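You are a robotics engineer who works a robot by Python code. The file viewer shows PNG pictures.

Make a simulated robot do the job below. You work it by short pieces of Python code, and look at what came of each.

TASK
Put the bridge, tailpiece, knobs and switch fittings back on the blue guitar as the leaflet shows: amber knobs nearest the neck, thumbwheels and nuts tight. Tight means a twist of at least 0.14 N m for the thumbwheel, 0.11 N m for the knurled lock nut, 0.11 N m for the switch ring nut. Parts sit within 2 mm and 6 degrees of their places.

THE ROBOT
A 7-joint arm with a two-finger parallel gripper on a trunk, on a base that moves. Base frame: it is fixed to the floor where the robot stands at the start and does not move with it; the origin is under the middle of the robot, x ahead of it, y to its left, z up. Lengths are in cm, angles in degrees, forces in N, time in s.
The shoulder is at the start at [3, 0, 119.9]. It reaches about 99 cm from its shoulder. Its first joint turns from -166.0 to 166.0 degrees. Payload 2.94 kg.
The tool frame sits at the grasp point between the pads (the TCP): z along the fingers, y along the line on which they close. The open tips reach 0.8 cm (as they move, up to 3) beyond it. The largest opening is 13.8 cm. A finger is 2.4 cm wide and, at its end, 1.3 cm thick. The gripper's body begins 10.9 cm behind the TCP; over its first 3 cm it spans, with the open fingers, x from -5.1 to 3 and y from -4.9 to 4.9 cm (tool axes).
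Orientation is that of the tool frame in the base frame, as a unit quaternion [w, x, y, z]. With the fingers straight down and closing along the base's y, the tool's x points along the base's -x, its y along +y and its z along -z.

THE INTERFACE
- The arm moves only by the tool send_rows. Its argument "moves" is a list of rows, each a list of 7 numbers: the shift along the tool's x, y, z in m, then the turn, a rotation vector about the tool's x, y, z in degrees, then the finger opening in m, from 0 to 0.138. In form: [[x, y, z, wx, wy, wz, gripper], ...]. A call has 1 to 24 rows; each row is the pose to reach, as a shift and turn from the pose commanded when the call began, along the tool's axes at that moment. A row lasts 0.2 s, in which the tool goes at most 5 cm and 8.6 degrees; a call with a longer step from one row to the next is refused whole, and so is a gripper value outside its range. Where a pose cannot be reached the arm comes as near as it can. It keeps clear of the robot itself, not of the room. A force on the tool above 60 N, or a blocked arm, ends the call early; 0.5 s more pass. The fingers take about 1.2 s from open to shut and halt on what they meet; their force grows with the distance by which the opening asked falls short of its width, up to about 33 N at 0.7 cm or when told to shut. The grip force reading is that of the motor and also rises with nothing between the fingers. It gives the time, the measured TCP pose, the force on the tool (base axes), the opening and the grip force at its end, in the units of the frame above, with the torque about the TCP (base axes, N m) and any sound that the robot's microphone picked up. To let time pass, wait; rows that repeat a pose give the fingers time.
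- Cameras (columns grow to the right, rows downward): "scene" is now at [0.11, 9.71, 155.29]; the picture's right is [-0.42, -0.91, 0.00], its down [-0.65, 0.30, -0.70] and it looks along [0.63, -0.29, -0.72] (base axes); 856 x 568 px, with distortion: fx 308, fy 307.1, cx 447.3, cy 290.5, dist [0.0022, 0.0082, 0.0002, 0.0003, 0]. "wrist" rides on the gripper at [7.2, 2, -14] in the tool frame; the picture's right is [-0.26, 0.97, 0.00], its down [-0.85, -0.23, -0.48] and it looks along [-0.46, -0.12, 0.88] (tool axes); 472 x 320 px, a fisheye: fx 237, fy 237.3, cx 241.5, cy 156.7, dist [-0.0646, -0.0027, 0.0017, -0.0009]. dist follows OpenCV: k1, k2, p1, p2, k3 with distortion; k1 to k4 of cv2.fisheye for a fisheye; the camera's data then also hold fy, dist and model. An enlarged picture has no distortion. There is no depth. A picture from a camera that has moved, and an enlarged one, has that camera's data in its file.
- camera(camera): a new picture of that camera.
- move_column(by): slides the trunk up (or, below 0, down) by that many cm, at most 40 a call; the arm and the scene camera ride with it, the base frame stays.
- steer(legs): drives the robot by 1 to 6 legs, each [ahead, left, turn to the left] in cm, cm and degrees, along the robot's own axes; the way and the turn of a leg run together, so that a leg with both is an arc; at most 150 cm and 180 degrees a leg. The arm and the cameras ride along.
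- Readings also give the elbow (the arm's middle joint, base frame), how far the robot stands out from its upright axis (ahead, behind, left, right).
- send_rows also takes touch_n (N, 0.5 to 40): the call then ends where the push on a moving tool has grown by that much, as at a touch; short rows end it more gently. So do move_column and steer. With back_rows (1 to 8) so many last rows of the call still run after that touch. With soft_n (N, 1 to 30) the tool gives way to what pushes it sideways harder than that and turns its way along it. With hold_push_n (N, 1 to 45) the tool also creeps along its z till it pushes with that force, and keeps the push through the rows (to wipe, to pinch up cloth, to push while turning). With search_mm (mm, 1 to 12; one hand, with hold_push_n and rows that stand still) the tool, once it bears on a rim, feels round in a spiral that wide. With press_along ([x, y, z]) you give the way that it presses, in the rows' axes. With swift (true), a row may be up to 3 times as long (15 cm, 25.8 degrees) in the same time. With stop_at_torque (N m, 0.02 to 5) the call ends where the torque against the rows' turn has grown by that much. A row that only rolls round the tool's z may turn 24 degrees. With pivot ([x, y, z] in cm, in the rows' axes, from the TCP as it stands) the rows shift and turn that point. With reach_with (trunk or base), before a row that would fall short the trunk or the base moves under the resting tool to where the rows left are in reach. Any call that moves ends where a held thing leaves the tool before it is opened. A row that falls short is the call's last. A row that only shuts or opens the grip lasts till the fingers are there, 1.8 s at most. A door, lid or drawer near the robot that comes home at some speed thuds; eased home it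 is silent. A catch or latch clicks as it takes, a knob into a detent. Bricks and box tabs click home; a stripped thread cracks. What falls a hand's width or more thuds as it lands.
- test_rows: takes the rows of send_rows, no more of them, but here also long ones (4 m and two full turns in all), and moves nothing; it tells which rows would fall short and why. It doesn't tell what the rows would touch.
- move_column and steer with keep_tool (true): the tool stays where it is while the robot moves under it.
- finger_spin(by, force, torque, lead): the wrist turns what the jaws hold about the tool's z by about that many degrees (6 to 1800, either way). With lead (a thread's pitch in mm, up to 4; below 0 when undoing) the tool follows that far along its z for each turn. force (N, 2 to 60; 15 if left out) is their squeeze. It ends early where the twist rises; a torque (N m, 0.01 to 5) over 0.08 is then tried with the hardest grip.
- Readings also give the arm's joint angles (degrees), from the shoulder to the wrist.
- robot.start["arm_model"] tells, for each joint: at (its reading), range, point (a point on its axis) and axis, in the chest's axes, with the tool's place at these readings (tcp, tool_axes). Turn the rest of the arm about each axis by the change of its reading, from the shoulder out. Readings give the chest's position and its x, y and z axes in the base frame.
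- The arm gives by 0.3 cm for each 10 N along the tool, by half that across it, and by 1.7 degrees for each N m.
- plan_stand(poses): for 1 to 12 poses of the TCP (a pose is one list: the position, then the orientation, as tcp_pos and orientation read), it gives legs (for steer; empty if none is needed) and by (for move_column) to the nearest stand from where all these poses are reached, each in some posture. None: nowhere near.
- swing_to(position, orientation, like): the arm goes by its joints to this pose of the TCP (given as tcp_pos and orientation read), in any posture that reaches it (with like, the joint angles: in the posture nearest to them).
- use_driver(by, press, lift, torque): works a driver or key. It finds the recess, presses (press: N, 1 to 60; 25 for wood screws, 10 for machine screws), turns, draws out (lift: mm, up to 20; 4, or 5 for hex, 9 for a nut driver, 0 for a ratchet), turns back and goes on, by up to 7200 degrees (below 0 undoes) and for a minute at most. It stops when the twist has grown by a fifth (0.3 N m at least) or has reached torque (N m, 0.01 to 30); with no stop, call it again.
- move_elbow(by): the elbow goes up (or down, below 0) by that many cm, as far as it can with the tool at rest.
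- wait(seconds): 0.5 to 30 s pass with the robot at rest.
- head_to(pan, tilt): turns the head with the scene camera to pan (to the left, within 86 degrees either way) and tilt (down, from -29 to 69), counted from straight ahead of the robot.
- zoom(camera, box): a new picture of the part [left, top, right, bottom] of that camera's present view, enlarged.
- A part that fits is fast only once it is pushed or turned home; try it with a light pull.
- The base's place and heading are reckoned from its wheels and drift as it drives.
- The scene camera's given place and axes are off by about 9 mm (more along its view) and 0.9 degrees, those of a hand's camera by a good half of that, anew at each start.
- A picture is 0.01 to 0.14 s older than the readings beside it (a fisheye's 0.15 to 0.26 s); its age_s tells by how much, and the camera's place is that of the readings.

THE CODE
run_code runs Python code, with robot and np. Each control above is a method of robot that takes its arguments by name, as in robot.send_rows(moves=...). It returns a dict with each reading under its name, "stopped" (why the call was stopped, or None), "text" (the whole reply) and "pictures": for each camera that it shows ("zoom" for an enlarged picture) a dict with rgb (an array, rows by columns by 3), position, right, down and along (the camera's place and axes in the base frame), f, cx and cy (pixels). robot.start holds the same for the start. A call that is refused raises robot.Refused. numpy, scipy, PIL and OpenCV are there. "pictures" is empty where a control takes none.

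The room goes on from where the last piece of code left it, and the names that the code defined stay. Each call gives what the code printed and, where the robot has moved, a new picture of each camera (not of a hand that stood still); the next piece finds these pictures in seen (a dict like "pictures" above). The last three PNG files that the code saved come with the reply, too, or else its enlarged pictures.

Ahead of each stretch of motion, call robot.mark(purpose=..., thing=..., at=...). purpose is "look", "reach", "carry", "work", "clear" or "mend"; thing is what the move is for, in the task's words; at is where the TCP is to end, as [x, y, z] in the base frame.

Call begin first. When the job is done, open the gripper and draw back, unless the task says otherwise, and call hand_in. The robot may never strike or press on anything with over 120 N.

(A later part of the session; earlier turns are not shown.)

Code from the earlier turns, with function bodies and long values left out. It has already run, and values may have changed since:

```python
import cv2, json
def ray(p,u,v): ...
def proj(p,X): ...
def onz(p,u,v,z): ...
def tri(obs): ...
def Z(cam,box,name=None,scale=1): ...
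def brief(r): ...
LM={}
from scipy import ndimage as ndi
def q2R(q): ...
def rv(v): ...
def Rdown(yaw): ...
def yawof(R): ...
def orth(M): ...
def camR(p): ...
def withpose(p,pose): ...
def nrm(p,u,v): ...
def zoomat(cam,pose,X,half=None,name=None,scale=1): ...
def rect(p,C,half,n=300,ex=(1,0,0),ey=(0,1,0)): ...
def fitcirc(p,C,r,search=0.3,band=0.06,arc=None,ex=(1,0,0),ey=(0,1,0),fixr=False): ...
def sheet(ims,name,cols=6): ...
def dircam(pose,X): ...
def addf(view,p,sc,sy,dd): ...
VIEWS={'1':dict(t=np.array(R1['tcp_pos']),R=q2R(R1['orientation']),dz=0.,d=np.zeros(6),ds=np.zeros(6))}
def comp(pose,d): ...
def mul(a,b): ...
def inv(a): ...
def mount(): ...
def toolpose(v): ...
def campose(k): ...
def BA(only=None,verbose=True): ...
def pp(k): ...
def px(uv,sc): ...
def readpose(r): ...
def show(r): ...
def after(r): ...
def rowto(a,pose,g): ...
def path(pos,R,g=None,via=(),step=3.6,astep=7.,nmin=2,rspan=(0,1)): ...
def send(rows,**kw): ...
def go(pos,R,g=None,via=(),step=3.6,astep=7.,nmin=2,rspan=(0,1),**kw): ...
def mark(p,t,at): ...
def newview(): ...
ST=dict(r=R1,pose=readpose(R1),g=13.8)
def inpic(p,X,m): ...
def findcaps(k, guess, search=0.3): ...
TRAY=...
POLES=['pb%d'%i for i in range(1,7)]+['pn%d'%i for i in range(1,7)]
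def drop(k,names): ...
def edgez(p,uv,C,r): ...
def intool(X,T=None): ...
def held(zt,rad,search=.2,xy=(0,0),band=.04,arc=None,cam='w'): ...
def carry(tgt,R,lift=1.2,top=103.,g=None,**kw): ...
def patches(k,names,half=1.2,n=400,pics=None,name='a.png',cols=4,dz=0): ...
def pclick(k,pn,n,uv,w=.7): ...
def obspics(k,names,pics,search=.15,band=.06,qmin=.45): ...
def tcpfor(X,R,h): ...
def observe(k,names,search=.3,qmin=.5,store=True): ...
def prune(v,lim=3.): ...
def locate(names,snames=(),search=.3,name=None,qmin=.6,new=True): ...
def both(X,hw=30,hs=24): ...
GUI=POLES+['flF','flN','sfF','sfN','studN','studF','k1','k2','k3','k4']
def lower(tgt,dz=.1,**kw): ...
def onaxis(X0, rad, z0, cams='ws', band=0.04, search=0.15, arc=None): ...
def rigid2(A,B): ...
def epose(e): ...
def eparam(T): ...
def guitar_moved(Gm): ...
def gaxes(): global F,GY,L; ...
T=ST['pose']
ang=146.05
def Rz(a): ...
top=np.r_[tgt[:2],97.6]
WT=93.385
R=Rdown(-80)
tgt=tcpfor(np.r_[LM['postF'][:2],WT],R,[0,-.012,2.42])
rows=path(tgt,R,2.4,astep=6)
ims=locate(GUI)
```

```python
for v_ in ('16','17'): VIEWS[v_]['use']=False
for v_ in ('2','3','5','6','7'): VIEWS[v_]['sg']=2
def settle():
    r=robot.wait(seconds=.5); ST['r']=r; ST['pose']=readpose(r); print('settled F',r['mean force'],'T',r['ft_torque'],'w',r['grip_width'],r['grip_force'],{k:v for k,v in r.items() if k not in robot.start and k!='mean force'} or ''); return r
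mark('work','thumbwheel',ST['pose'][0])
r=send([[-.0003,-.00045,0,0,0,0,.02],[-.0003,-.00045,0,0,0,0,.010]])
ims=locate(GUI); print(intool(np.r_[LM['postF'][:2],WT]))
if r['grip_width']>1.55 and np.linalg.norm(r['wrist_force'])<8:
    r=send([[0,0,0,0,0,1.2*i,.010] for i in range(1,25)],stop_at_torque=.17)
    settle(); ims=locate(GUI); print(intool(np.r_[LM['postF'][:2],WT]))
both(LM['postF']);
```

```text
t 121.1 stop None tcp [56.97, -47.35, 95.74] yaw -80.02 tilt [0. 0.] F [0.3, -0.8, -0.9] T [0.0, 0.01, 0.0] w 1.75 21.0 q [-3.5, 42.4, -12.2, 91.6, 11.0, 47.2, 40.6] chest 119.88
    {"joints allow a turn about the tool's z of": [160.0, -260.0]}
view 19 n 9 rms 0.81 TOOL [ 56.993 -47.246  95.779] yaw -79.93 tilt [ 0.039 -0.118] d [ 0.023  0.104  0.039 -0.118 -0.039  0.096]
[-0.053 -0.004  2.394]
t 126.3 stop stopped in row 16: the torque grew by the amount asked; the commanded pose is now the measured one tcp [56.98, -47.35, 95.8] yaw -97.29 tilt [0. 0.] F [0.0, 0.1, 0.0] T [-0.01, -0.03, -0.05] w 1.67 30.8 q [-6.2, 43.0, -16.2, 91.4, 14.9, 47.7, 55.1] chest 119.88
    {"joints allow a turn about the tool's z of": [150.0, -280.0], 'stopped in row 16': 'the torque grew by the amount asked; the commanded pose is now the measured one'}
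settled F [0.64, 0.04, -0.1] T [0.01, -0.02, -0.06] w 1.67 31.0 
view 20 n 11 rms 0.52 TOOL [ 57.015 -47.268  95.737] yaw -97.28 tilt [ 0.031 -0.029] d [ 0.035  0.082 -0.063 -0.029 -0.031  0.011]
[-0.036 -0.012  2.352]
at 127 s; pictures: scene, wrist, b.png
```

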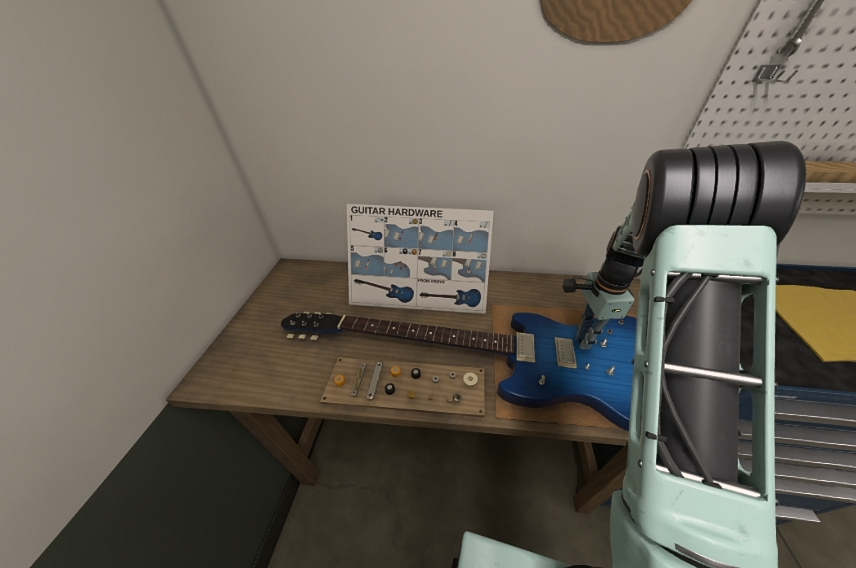

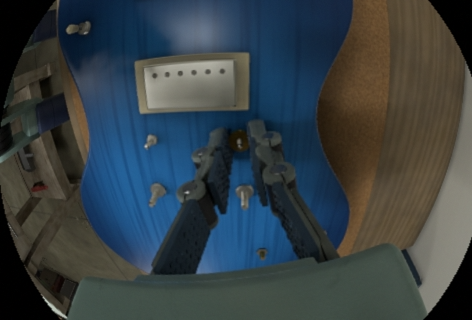

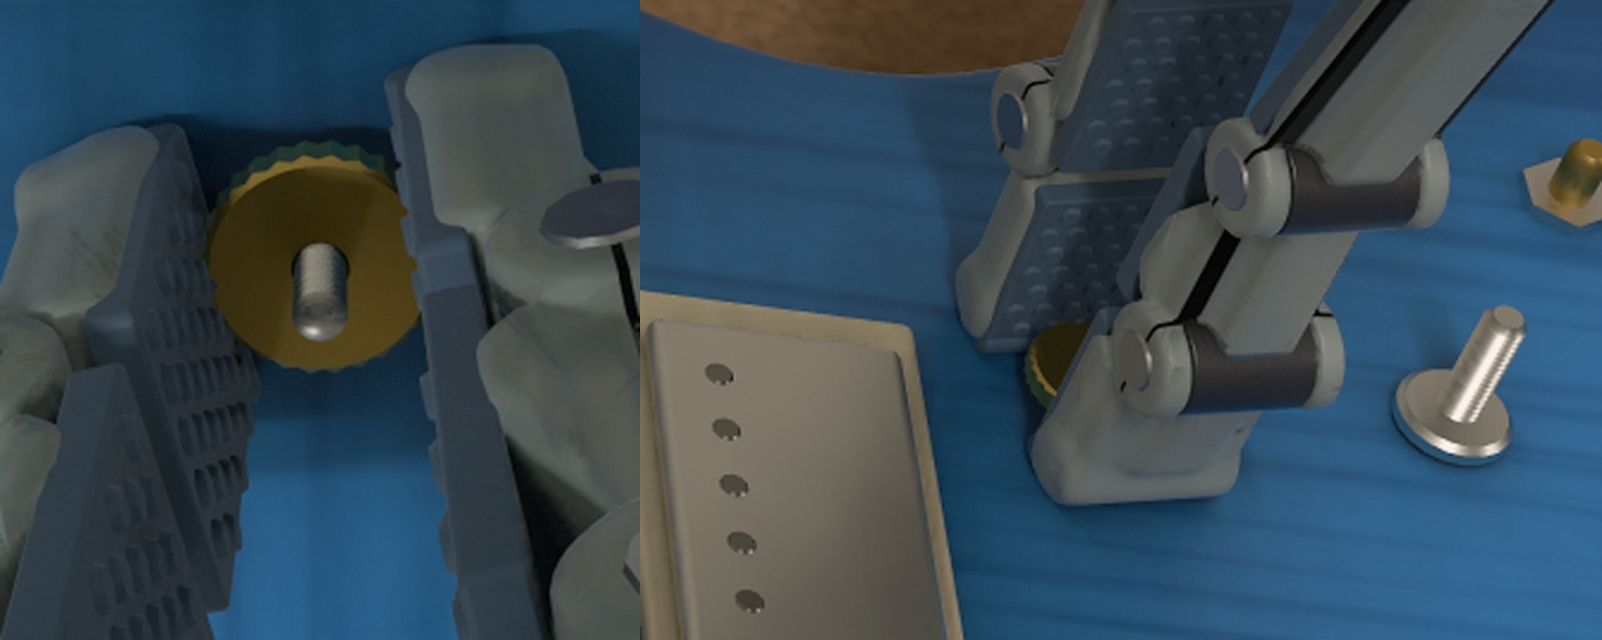

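```python
def knurl(C,r0,r1,nmin=20,nmax=40):
    pose=campose('w'+ST['v']); p=zoomat('wrist',pose,C,25); n=500; half=r1+.1
    im=rect(p,C,half,n).astype('f4'); ch=im[...,0]-im[...,2]*.5
    an=np.radians(np.arange(0,360,.5)); rr=np.linspace(r0,r1,8)[:,None]*(n-1)/2/half
    s=ndi.map_coordinates(ch,[(n-1)/2+rr*np.sin(an),(n-1)/2+rr*np.cos(an)],order=1).mean(0); s-=ndi.gaussian_filter1d(s,14,mode='wrap')
    d=pose[0]-C; a0=np.arctan2(d[1],d[0]); w=np.clip(np.cos(an-a0)-.6,0,1)
    c=[(abs((s*w*np.exp(-1j*k*an)).sum()),k) for k in range(nmin,nmax)]; k=max(c)[1]
    return k,{k_:round(float(-np.degrees(np.angle((s*w*np.exp(-1j*k_*an)).sum()))/k_),2) for k_ in (28,30)}
print(knurl(np.r_[LM['postF'][:2],WT-.08],.85,.9))
r=send([[0,0,0,0,0,1.*i,.010] for i in range(1,5)])
settle(); ims=locate(GUI); print(knurl(np.r_[LM['postF'][:2],WT-.08],.85,.9))
both(LM['postF']);
```

```text
(27, {28: -0.83, 30: 4.21})
t 127.9 stop None tcp [56.98, -47.35, 95.8] yaw -101.03 tilt [0. 0.] F [0.1, -0.1, -0.4] T [-0.05, -0.03, 0.17] w 1.67 31.1 q [-6.8, 43.2, -17.0, 91.4, 15.7, 47.8, 58.2] chest 119.88
    {"joints allow a turn about the tool's z of": [140.0, -280.0]}
settled F [0.07, -0.05, 0.14] T [0.06, 0.01, 0.18] w 1.67 31.0 
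view 21 n 11 rms 0.42 TOOL [ 57.015 -47.265  95.742] yaw -100.98 tilt [ 0.109 -0.023] d [ 0.035  0.085 -0.058 -0.096 -0.02   0.049]
(27, {28: -3.79, 30: 1.27})
at 128 s; pictures: scene, wrist, b.png
```

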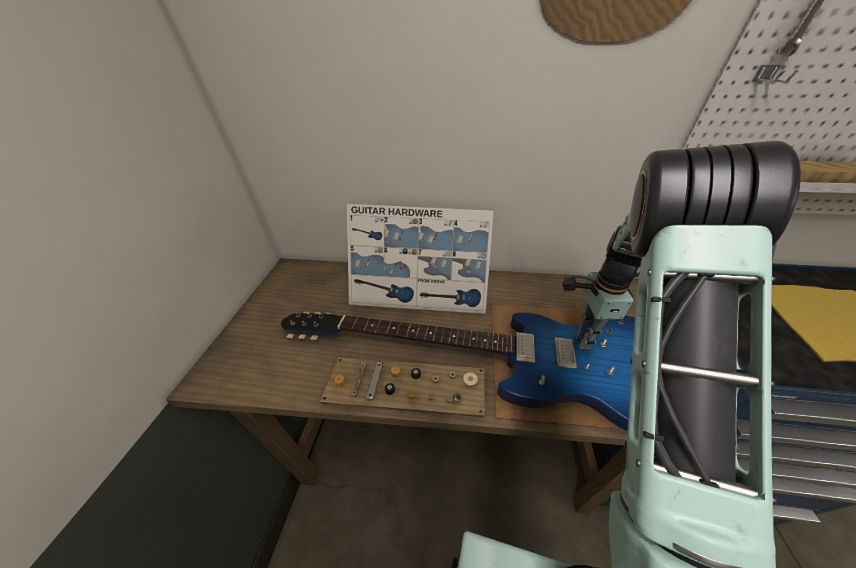

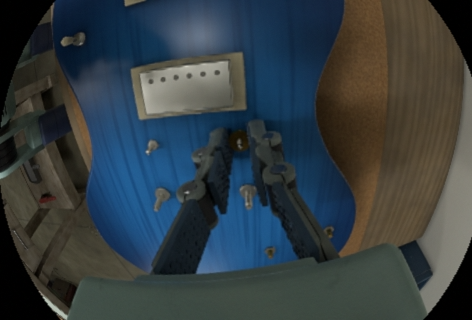

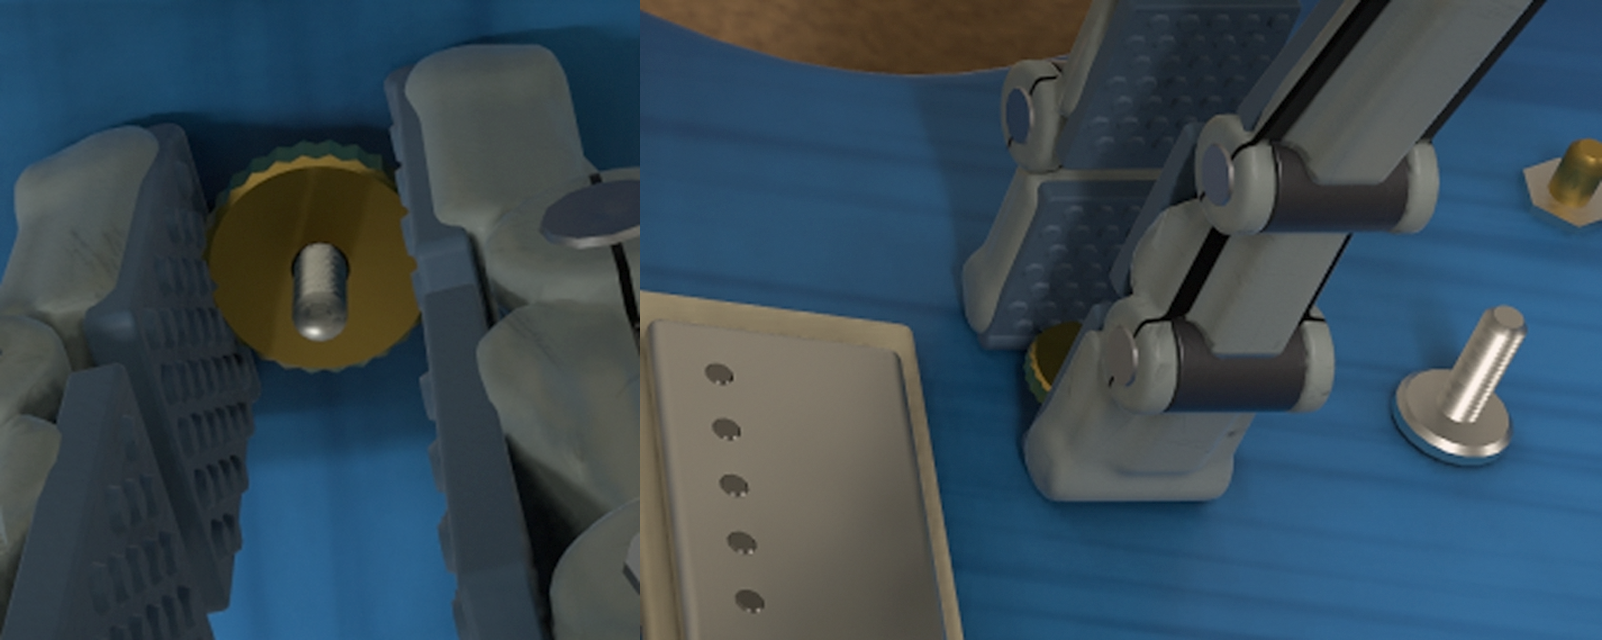

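```python
r=send([[0,0,0,0,0,1.*i,.010] for i in range(1,4)])
T=toolpose(ST['v']); ST['pose']=(T[0],T[1]@Rz(3.3))
def leave(tgt,R,g1,g2,lift=1.6,top=102.,step=4.2,astep=7.):
    # open, rise, and travel to the next place in one call
    a=ST['pose']
    if np.isscalar(R): R=Rdown(R)
    b=(a[0]+[0,0,lift],a[1]); rows=[rowto(a,a,g1),rowto(a,(a[0]+[0,0,lift*.35],a[1]),g1),rowto(a,b,g1)]
    ST['pose']=b; g0=ST['g']; ST['g']=g1; rs=path(tgt,R,g2,via=[np.r_[a[0][:2],top],np.r_[tgt[:2],top]],step=step,astep=astep,rspan=(.05,.95)); ST['pose']=a; ST['g']=g0
    for x in rs: rows.append(rowto(a,mul(b,(np.array(x[:3])*100,rv(x[3:6]))),x[6]*100))
    return rows
def release(g1,lift,thing):
    a=ST['pose']; mark('clear',thing,a[0]+[0,0,lift])
    r=send([rowto(a,a,g1),rowto(a,(a[0]+[0,0,lift*.35],a[1]),g1),rowto(a,(a[0]+[0,0,lift],a[1]),g1)]); ST['pose']=(a[0]+[0,0,lift],a[1]); return r
def reach(tgt,R,g,thing,top=102.,**kw):
    a=ST['pose']; mark('reach',thing,tgt)
    return go(tgt,R,g,via=[np.r_[a[0][:2],max(top,a[0][2]+.1)],np.r_[tgt[:2],top]],step=4.2,rspan=(.03,.92),**kw)
release(2.4,2.0,'thumbwheel')
r=reach(LM['whA']+[0,0,2.45+1.2],-17,2.6,'thumbwheel')
settle(); ims=locate(TRAY,TRAY); print(intool(LM['whA']))
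both(LM['whA']);
```

```text
t 129.2 stop None tcp [56.98, -47.35, 95.79] yaw -103.97 tilt [0. 0.] F [-0.2, 0.2, -0.1] T [0.03, 0.02, 0.23] w 1.67 30.8 q [-7.2, 43.2, -17.7, 91.4, 16.4, 47.9, 60.6] chest 119.88
    {"joints allow a turn about the tool's z of": [140.0, -280.0]}
t 130.4 stop None tcp [56.87, -47.3, 97.73] yaw -104.54 tilt [ 0.161 -0.021] F [-0.1, -0.2, 0.0] T [0.01, -0.01, 0.02] w 2.35 0.1 q [-7.7, 41.2, -18.4, 91.4, 15.8, 49.9, 61.5] chest 119.88
    {"joints allow a turn about the tool's z of": [140.0, -280.0]}
t 134.6 stop None tcp [53.27, -2.65, 93.52] yaw -17.36 tilt [0.017 0.113] F [0.1, 0.3, 0.2] T [0.01, -0.04, -0.05] w 2.35 0.1 q [-43.0, 34.4, 5.0, 111.6, -4.8, 34.3, 42.0] chest 119.88
    {"joints allow a turn about the tool's z of": [180.0, -260.0]}
settled F [-0.05, -0.1, -0.15] T [-0.02, 0.03, -0.02] w 2.35 0.1 
view 22 n 14 rms 0.47 TOOL [53.118 -2.748 93.512] yaw -17.26 tilt [0.03  0.072] d [-0.162 -0.098 -0.018 -0.041 -0.013  0.104]
[-0.068  0.056  3.371]
at 135 s; pictures: scene, wrist, b.png
```

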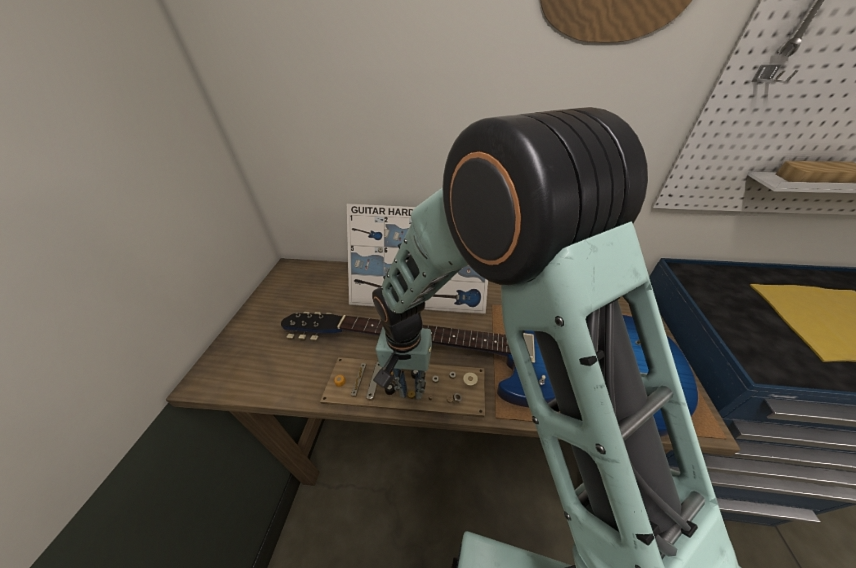

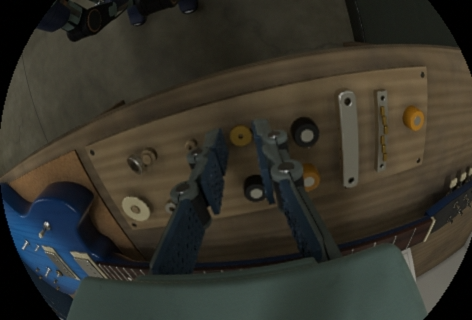

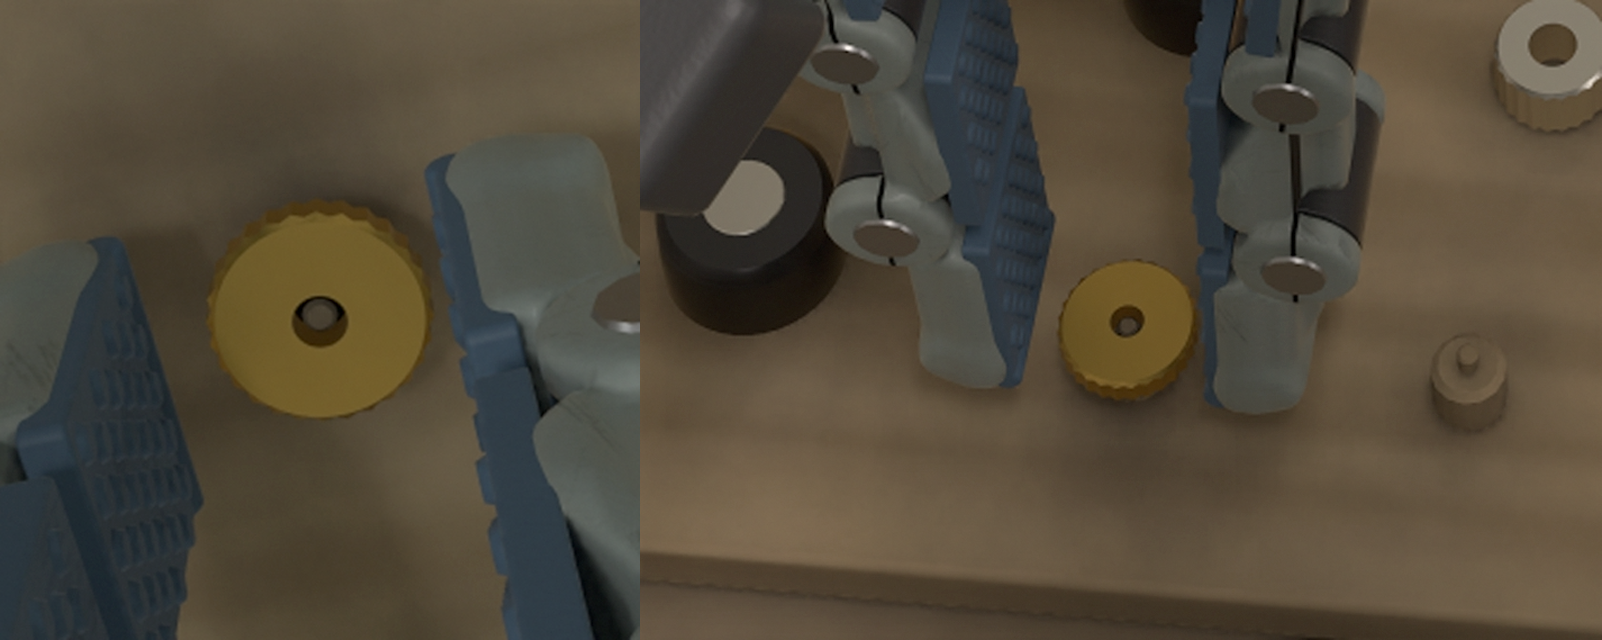

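```python
def grasp(X,R,h,gopen,gshut,thing):
    if np.isscalar(R): R=Rdown(R)
    tgt=tcpfor(X,R,h); mark('reach',thing,tgt)
    rows=path(tgt,R,gopen,step=.9); rows.append(rows[-1][:6]+[gshut/100]); return send(rows)
ST['g']=2.4
r=grasp(LM['whA'],-17.26,[0,-.012,2.32],2.4,1.15,'thumbwheel')
TRAY.remove('whA')
ims=locate(TRAY); zt=intool(LM['whA'])[2]; h,_=held(zt,.218)
both(LM['whA']);
```

```text
t 136.5 stop None tcp [53.16, -2.63, 92.5] yaw -16.80 tilt [-0.227  0.033] F [0.3, 0.3, 0.3] T [-0.01, 0.01, -0.01] w 1.67 19.2 q [-43.1, 35.8, 4.9, 111.3, -5.1, 33.3, 41.8] chest 119.88
    {"joints allow a turn about the tool's z of": [180.0, -260.0]}
view 23 n 14 rms 0.76 TOOL [53.211 -2.66  92.486] yaw -16.73 tilt [-0.15   0.037] d [ 0.051 -0.03  -0.014  0.004 -0.077  0.064]
held [-0.025 -0.012  2.345] world [53.226 -2.677 90.141] r 0.223 q 1.00
at 137 s; pictures: scene, wrist, b.png
```

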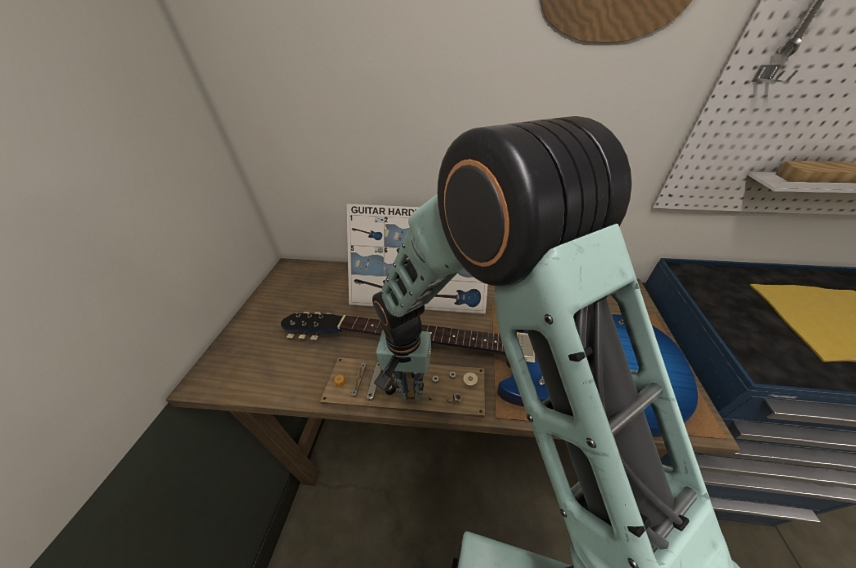

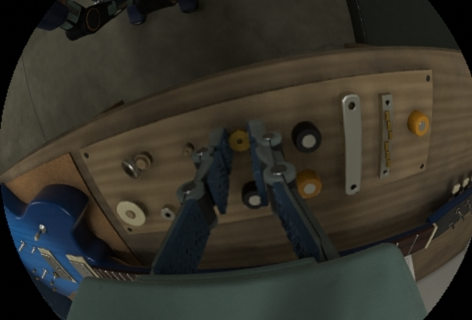

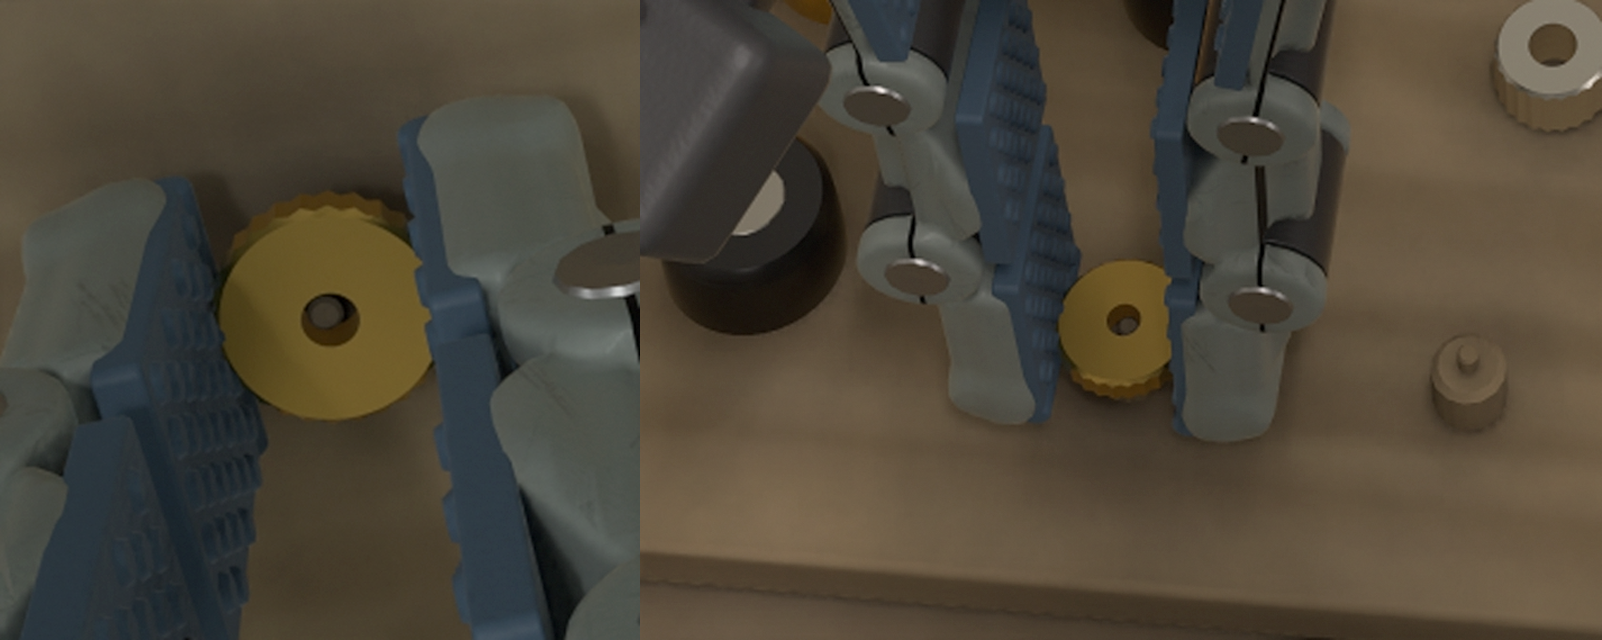

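```python
H=np.array([-.025,-.012,2.745]); R=Rdown(-35)
tgt=tcpfor(LM['postN']+[0,0,.4],R,H)
mark('carry','thumbwheel',tgt)
r=carry(tgt,R,top=102)
settle(); ims=locate(GUI,POLES+TRAY,name='a.png')
def held2(zt,rad,xy=(0,0),**kw):
    v=ST['v']; T=toolpose(v); rays=[]
    for c in 'ws':
        h,_=held(zt,rad,xy=xy,cam=c,**kw); o=intool(campose(c+v)[0]); rays.append((o,(h-o)/np.linalg.norm(h-o)))
    A=sum(np.eye(3)-np.outer(d,d) for o,d in rays); X=np.linalg.solve(A,sum((np.eye(3)-np.outer(d,d))@o for o,d in rays))
    print('held 3d',X,'miss',np.linalg.norm(np.cross(X-rays[0][0],rays[0][1]))); return X
h=held2(2.345,.218)
T=ST['pose']; print('hole-post',T[0]+T[1]@H-LM['postN'])
both(LM['postN']);
```

```text
t 140.5 stop None tcp [49.98, -44.54, 97.7] yaw -35.39 tilt [ 0.005 -0.362] F [0.2, 0.3, 0.8] T [0.03, 0.01, 0.0] w 1.67 18.6 q [1.9, 30.8, -6.0, 108.3, 4.3, 40.7, -1.2] chest 119.88
    {"joints allow a turn about the tool's z of": [220.0, -220.0]}
settled F [-0.27, 0.1, 0.07] T [0.02, 0.01, 0.02] w 1.67 18.9 
view 24 n 18 rms 0.45 TOOL [ 49.948 -44.614  97.81 ] yaw -35.33 tilt [ 0.213 -0.457] d [-0.042 -0.104  0.1   -0.169 -0.064  0.06 ]
held [-0.026 -0.014  2.345] world [ 49.97  -44.659  95.466] r 0.223 q 1.00
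held [-0.051 -0.025  2.345] world [ 49.983 -44.683  95.466] r 0.218 q 1.00
held 3d [ 0.004 -0.008  2.279] miss 0.0017916725514462767
hole-post [-0.13  -0.052  0.77 ]
at 141 s; pictures: scene, wrist, a.png, b.png
```

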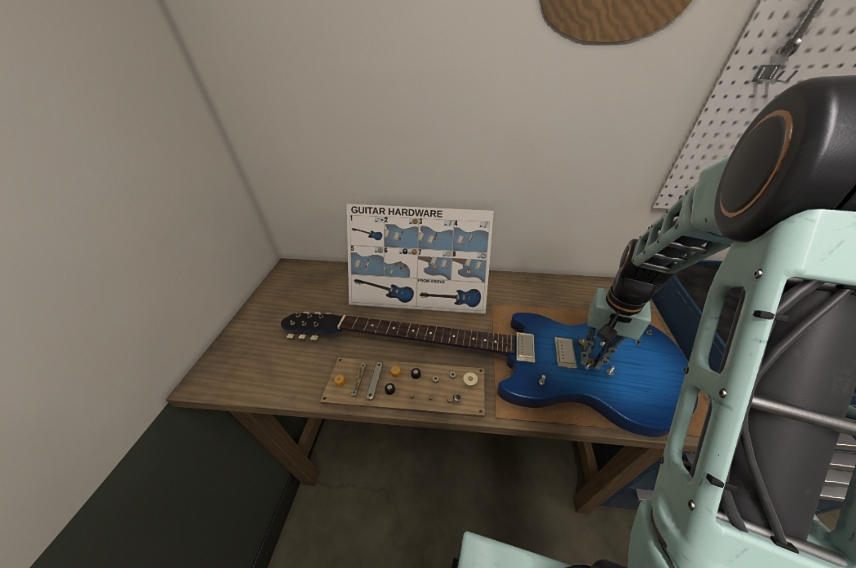

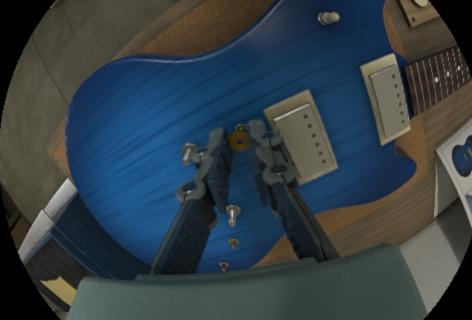

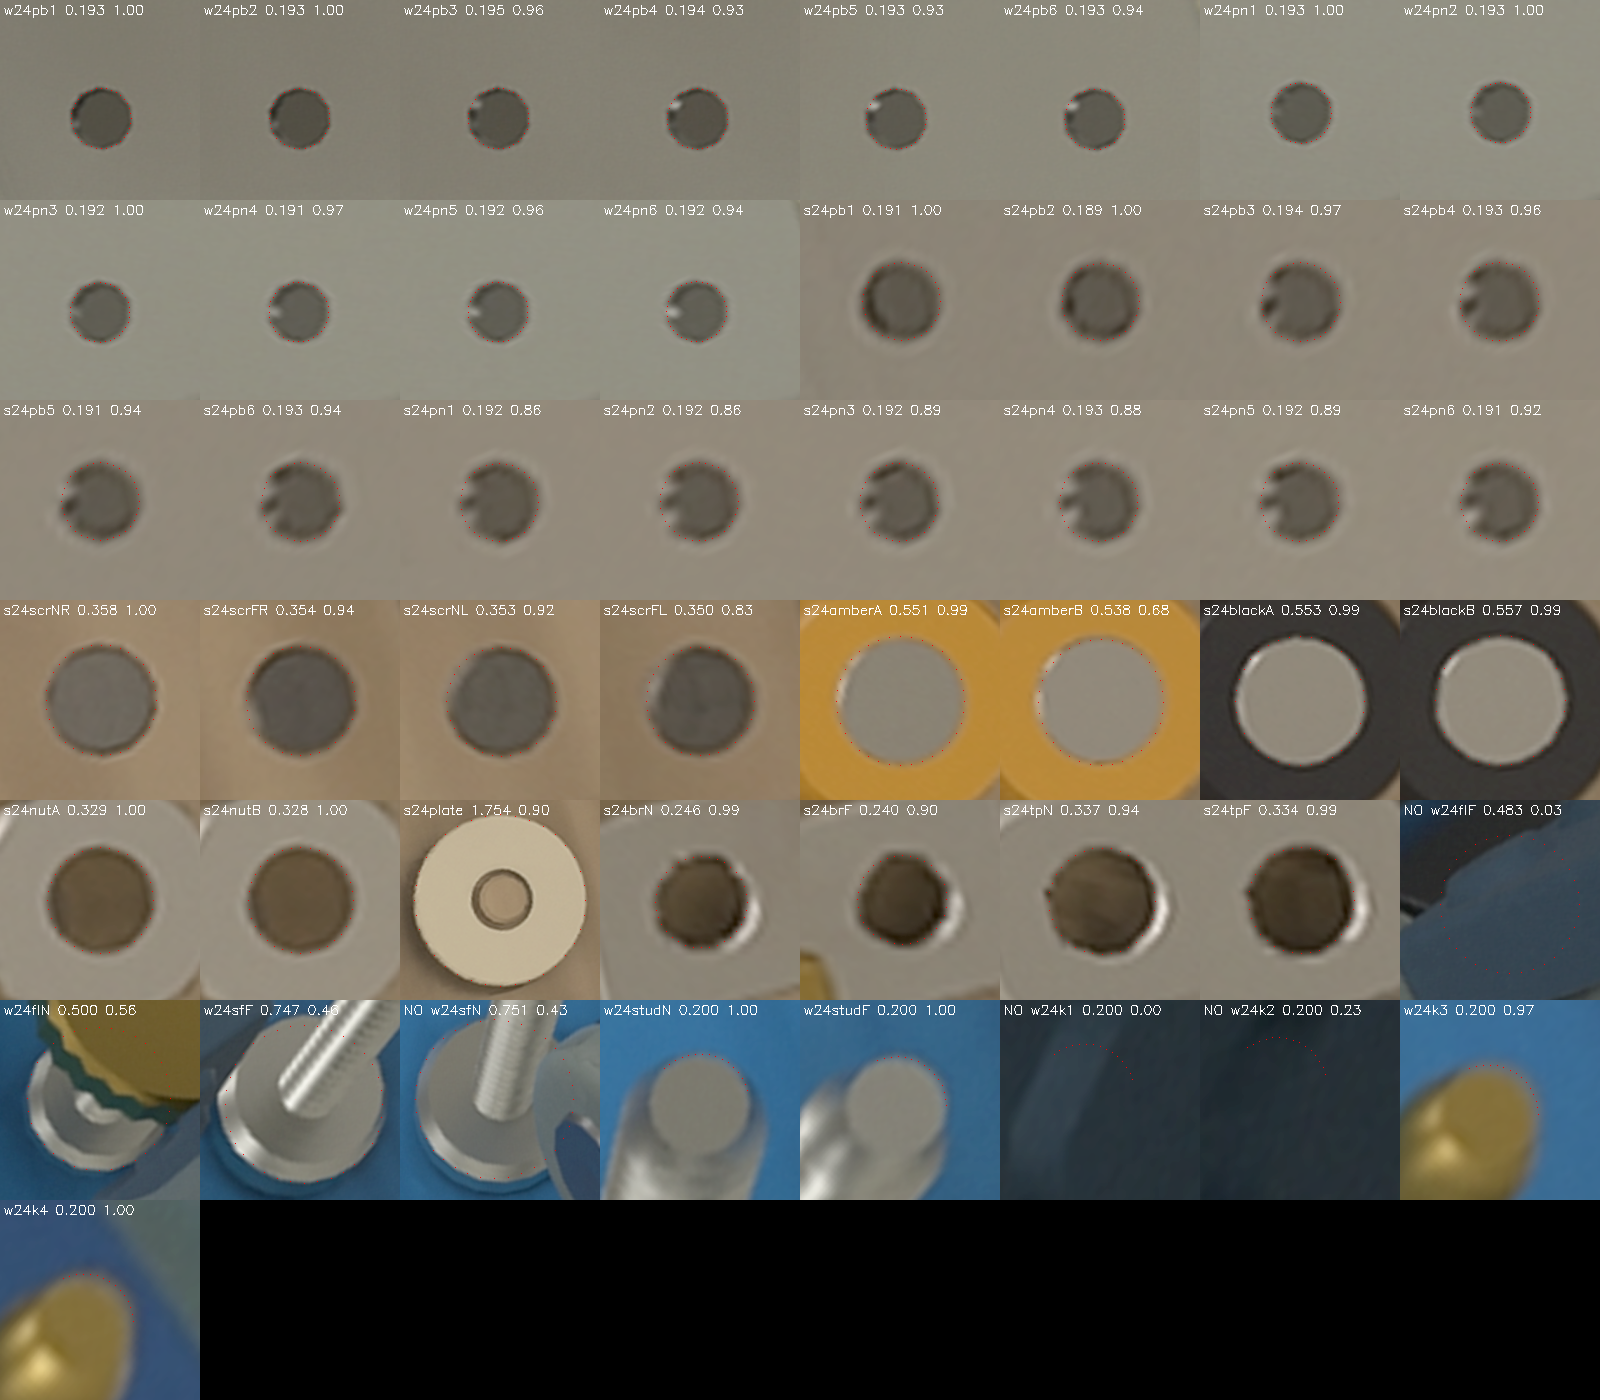

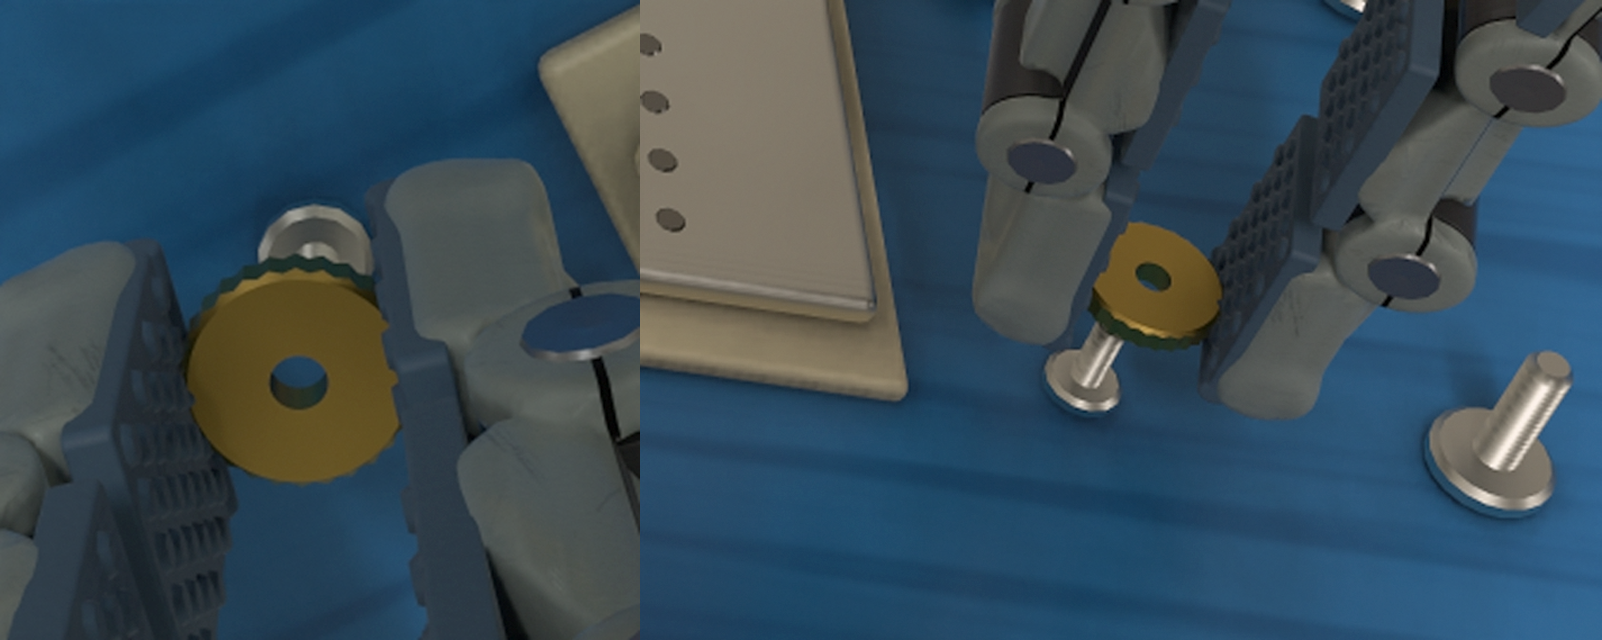

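```python
GUI=POLES+['sfF','sfN','studN','studF','k1','k2','k3','k4']
H=np.array([-.01,-.01,2.71])
def err(X,h=None):
    T=ST['pose']; e=T[0]+T[1]@(H if h is None else h)-X; print('offset',e); return e
tgt=tcpfor(LM['postN']+[0,0,.1],R,H); mark('carry','thumbwheel',tcpfor(LM['postN']+[0,0,-1.0],R,H))
r=go(tgt,R,step=.5); settle(); locate(GUI); e=err(LM['postN'])
if np.hypot(*e[:2])<.1:
    r=lower(tcpfor(np.r_[LM['postN'][:2],93.2],ST['pose'][1],H),touch_n=5); settle(); locate(GUI); err(LM['postN'])
    onaxis(LM['postN'],.85,ST['pose'][0][2]-2.33)
both(LM['postN']);
```

```text
t 141.9 stop None tcp [49.95, -44.64, 97.07] yaw -34.80 tilt [-0.082  0.506] F [0.3, -0.1, 0.1] T [0.0, 0.02, -0.02] w 1.67 19.2 q [2.7, 32.0, -5.4, 107.6, 4.8, 41.0, -2.4] chest 119.88
    {"joints allow a turn about the tool's z of": [220.0, -220.0]}
settled F [-0.06, 0.4, -0.01] T [0.02, 0.0, 0.0] w 1.67 18.4 
view 25 n 16 rms 0.63 TOOL [ 49.96  -44.626  97.097] yaw -34.86 tilt [-0.141  0.426] d [-0.     0.014  0.077 -0.005 -0.084  0.057]
offset [-0.146 -0.012  0.091]
at 142 s; pictures: scene, wrist, b.png
```

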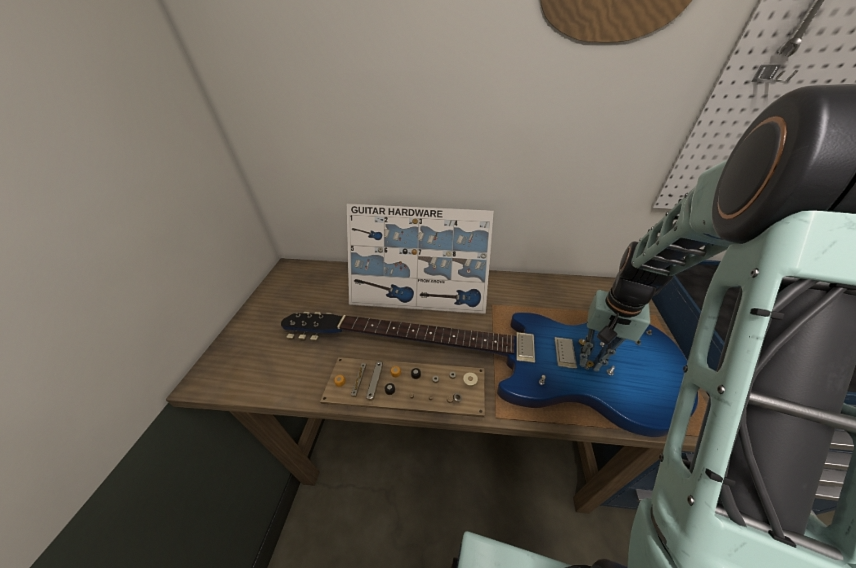

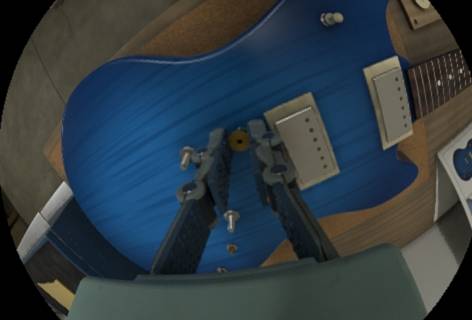

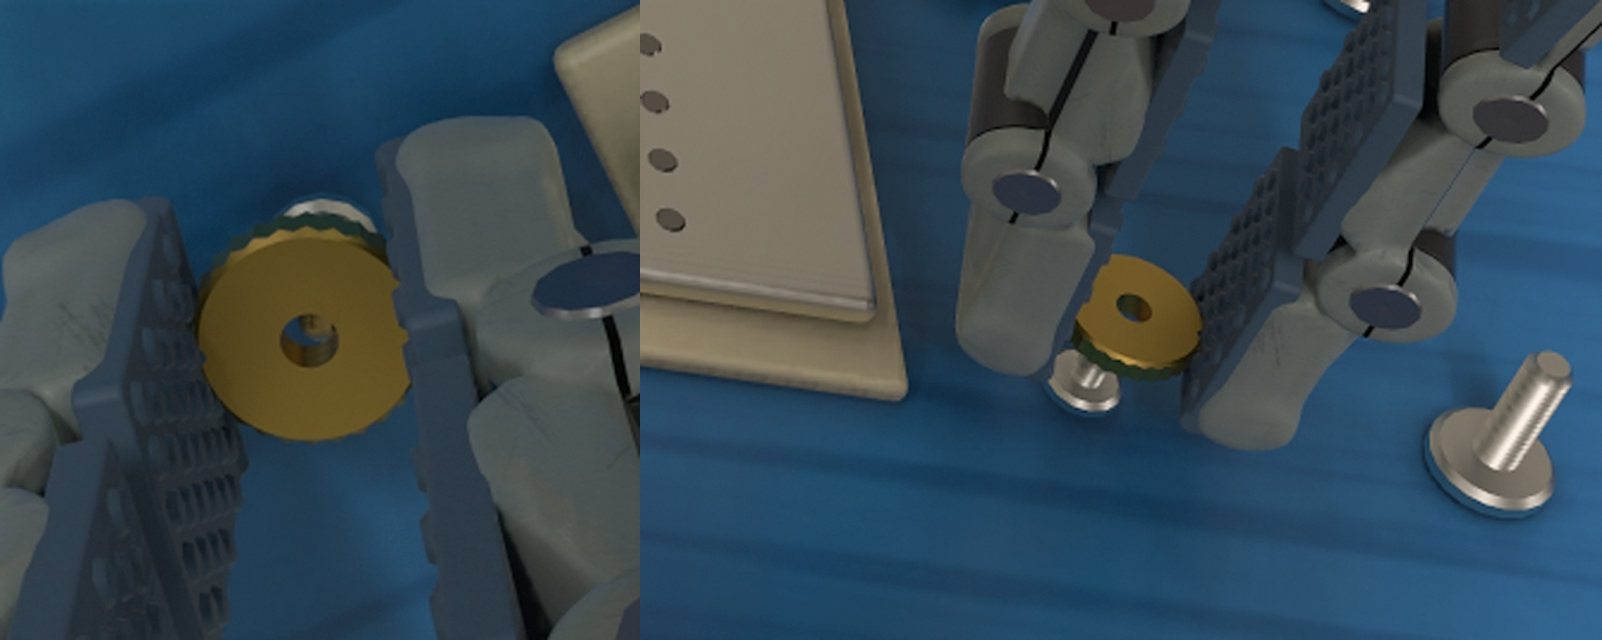

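```python
def lower(tgt,dz=.1,first=.04,**kw):
    T=ST['pose']; d=np.array(tgt)-T[0]; n=max(2,int(np.ceil((abs(d[2])-first)/dz)))
    zs=np.r_[-first,np.linspace(-first,d[2],n+1)[1:]]
    return send([rowto(T,(T[0]+[d[0],d[1],z],T[1]),ST['g']) for z in zs],**kw)
r=lower(tcpfor(np.r_[LM['postN'][:2],93.2],ST['pose'][1],H),touch_n=5); settle(); locate(GUI); err(LM['postN'])
onaxis(LM['postN'],.85,ST['pose'][0][2]-2.33)
both(LM['postN']);
```

```text
t 145.5 stop stopped in row 13: the force on the tool changed by as much as was asked; the commanded pose now lies on the row's line, as far along as the tool got tcp [50.03, -44.6, 95.93] yaw -34.91 tilt [-0.15   0.287] F [-1.2, -3.3, 0.2] T [-0.06, 0.03, -0.01] w 1.67 19.0 q [2.5, 33.3, -5.3, 107.7, 4.8, 39.5, -2.1] chest 119.88
    {"joints allow a turn about the tool's z of": [220.0, -220.0], 'stopped in row 13': "the force on the tool changed by as much as was asked; the commanded pose now lies on the row's line, as far along as the tool got"}
settled F [-1.16, -2.64, 0.13] T [-0.1, -0.01, -0.04] w 1.67 19.2 
view 26 n 16 rms 0.59 TOOL [ 50.09  -44.595  95.987] yaw -34.81 tilt [-0.076  0.28 ] d [ 0.06   0.005  0.057 -0.007 -0.074  0.1  ]
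offset [-0.013  0.012 -1.018]
w z 93.665 side [0.001 0.001] r 0.854 q 0.62
s z 93.538 side [0.007 0.006] r 0.850 q 0.38
at 146 s; pictures: scene, wrist, a.png, b.png
```

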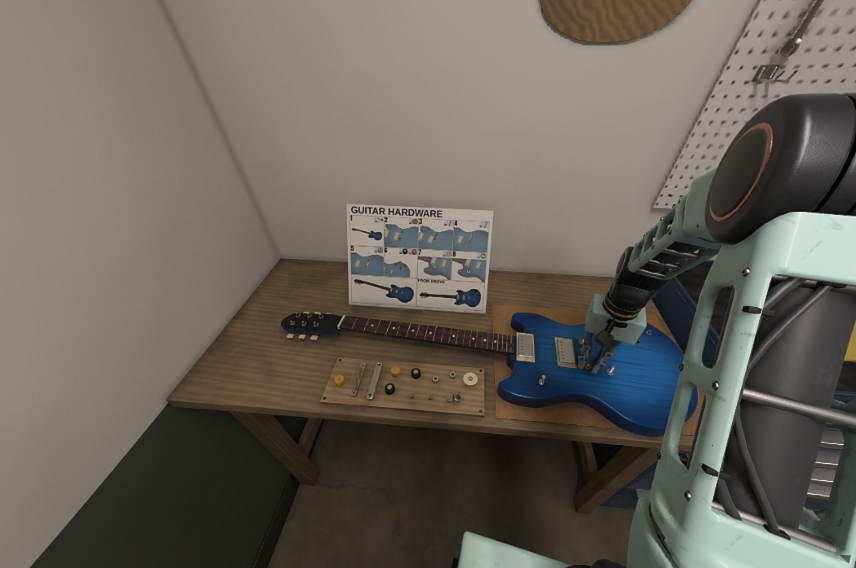

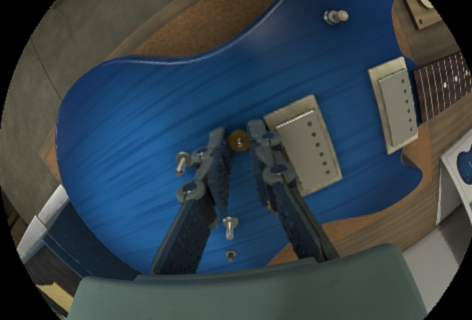

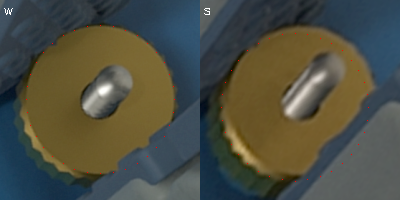

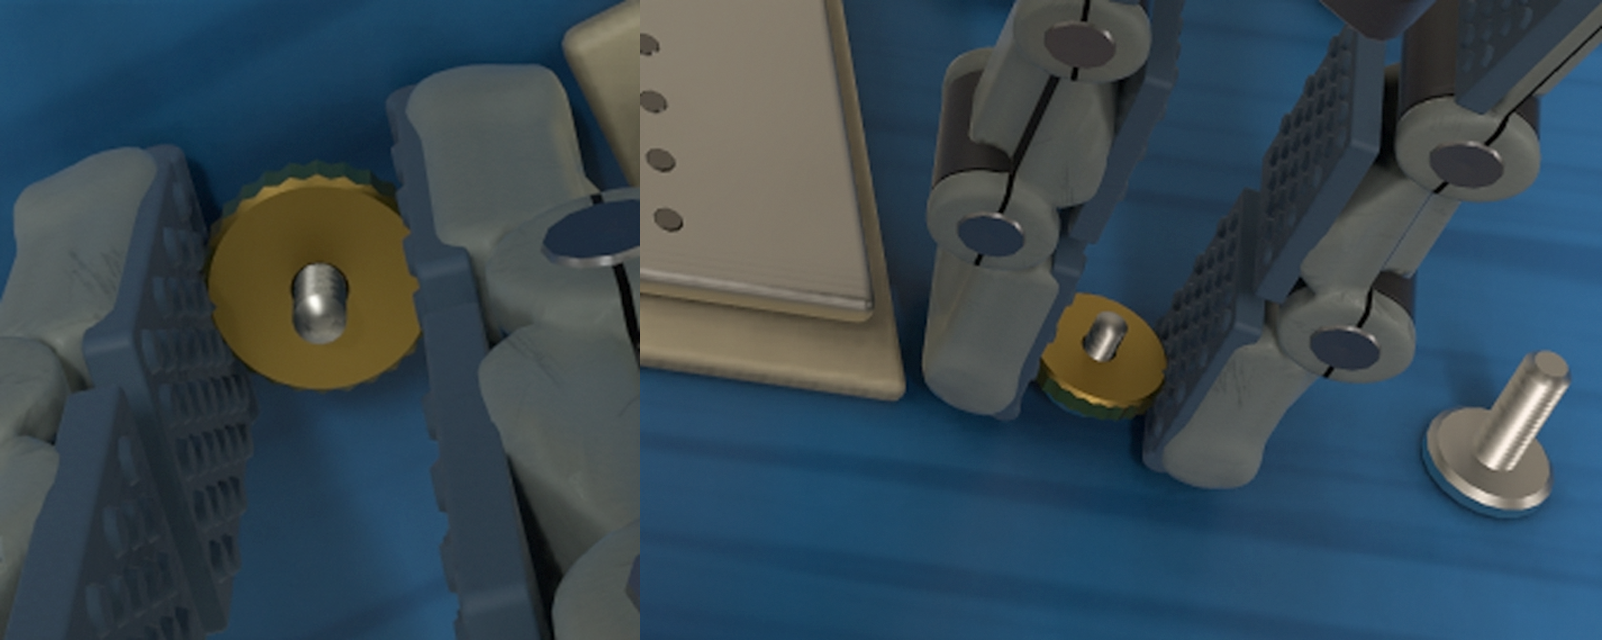

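```python
def relieve(k=.018):
    f=np.array(ST['r'].get('mean force',ST['r']['wrist_force'])); return np.r_[f[:2]*k,0]
def rollrows(ang,g,shift=(0,0,0),step=22.,a0=0.):
    s=[float(x) for x in ST['pose'][1].T@np.array(shift,float)/100]; sg=np.sign(ang)
    n=int(np.ceil((abs(ang)-16)/step)); A=np.r_[np.linspace(8,abs(ang)-8,n+1),abs(ang)]*sg
    return [s+[0,0,float(a0+a),g/100] for a in A]
mark('work','thumbwheel',ST['pose'][0])
r=send(rollrows(160,1.15,relieve()+[0,0,-.04]),stop_at_torque=.1)
settle(); locate(GUI,POLES+TRAY[:4],name='c.png'); err(LM['postN'])
onaxis(LM['postN'],.85,93.63)
both(LM['postN']);
```

```text
t 148.2 stop None tcp [50.02, -44.59, 95.88] yaw 164.94 tilt [0.015 0.114] F [-1.2, -2.6, -1.4] T [-0.01, 0.0, 0.01] w 1.67 18.5 q [-26.4, 41.2, -43.0, 108.1, 38.4, 46.3, 131.5] chest 119.88
    {"joints allow a turn about the tool's z of": [60.0, -360.0]}
settled F [-1.17, -2.33, -0.08] T [-0.03, 0.06, 0.0] w 1.67 18.9 
drop (np.float64(3.393631577512748), 'w27', 'sfF')
view 27 n 16 rms 0.43 TOOL [ 50.11  -44.624  95.934] yaw 164.96 tilt [-0.     0.036] d [ 0.09  -0.034  0.054 -0.078  0.015  0.023]
offset [ 0.001 -0.003 -1.072]
w z 93.644 side [-0.004 -0.006] r 0.854 q 0.81
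s z 93.438 side [-0.051 -0.041] r 0.848 q 0.10
at 149 s; pictures: scene, wrist, c.png, a.png, b.png
```

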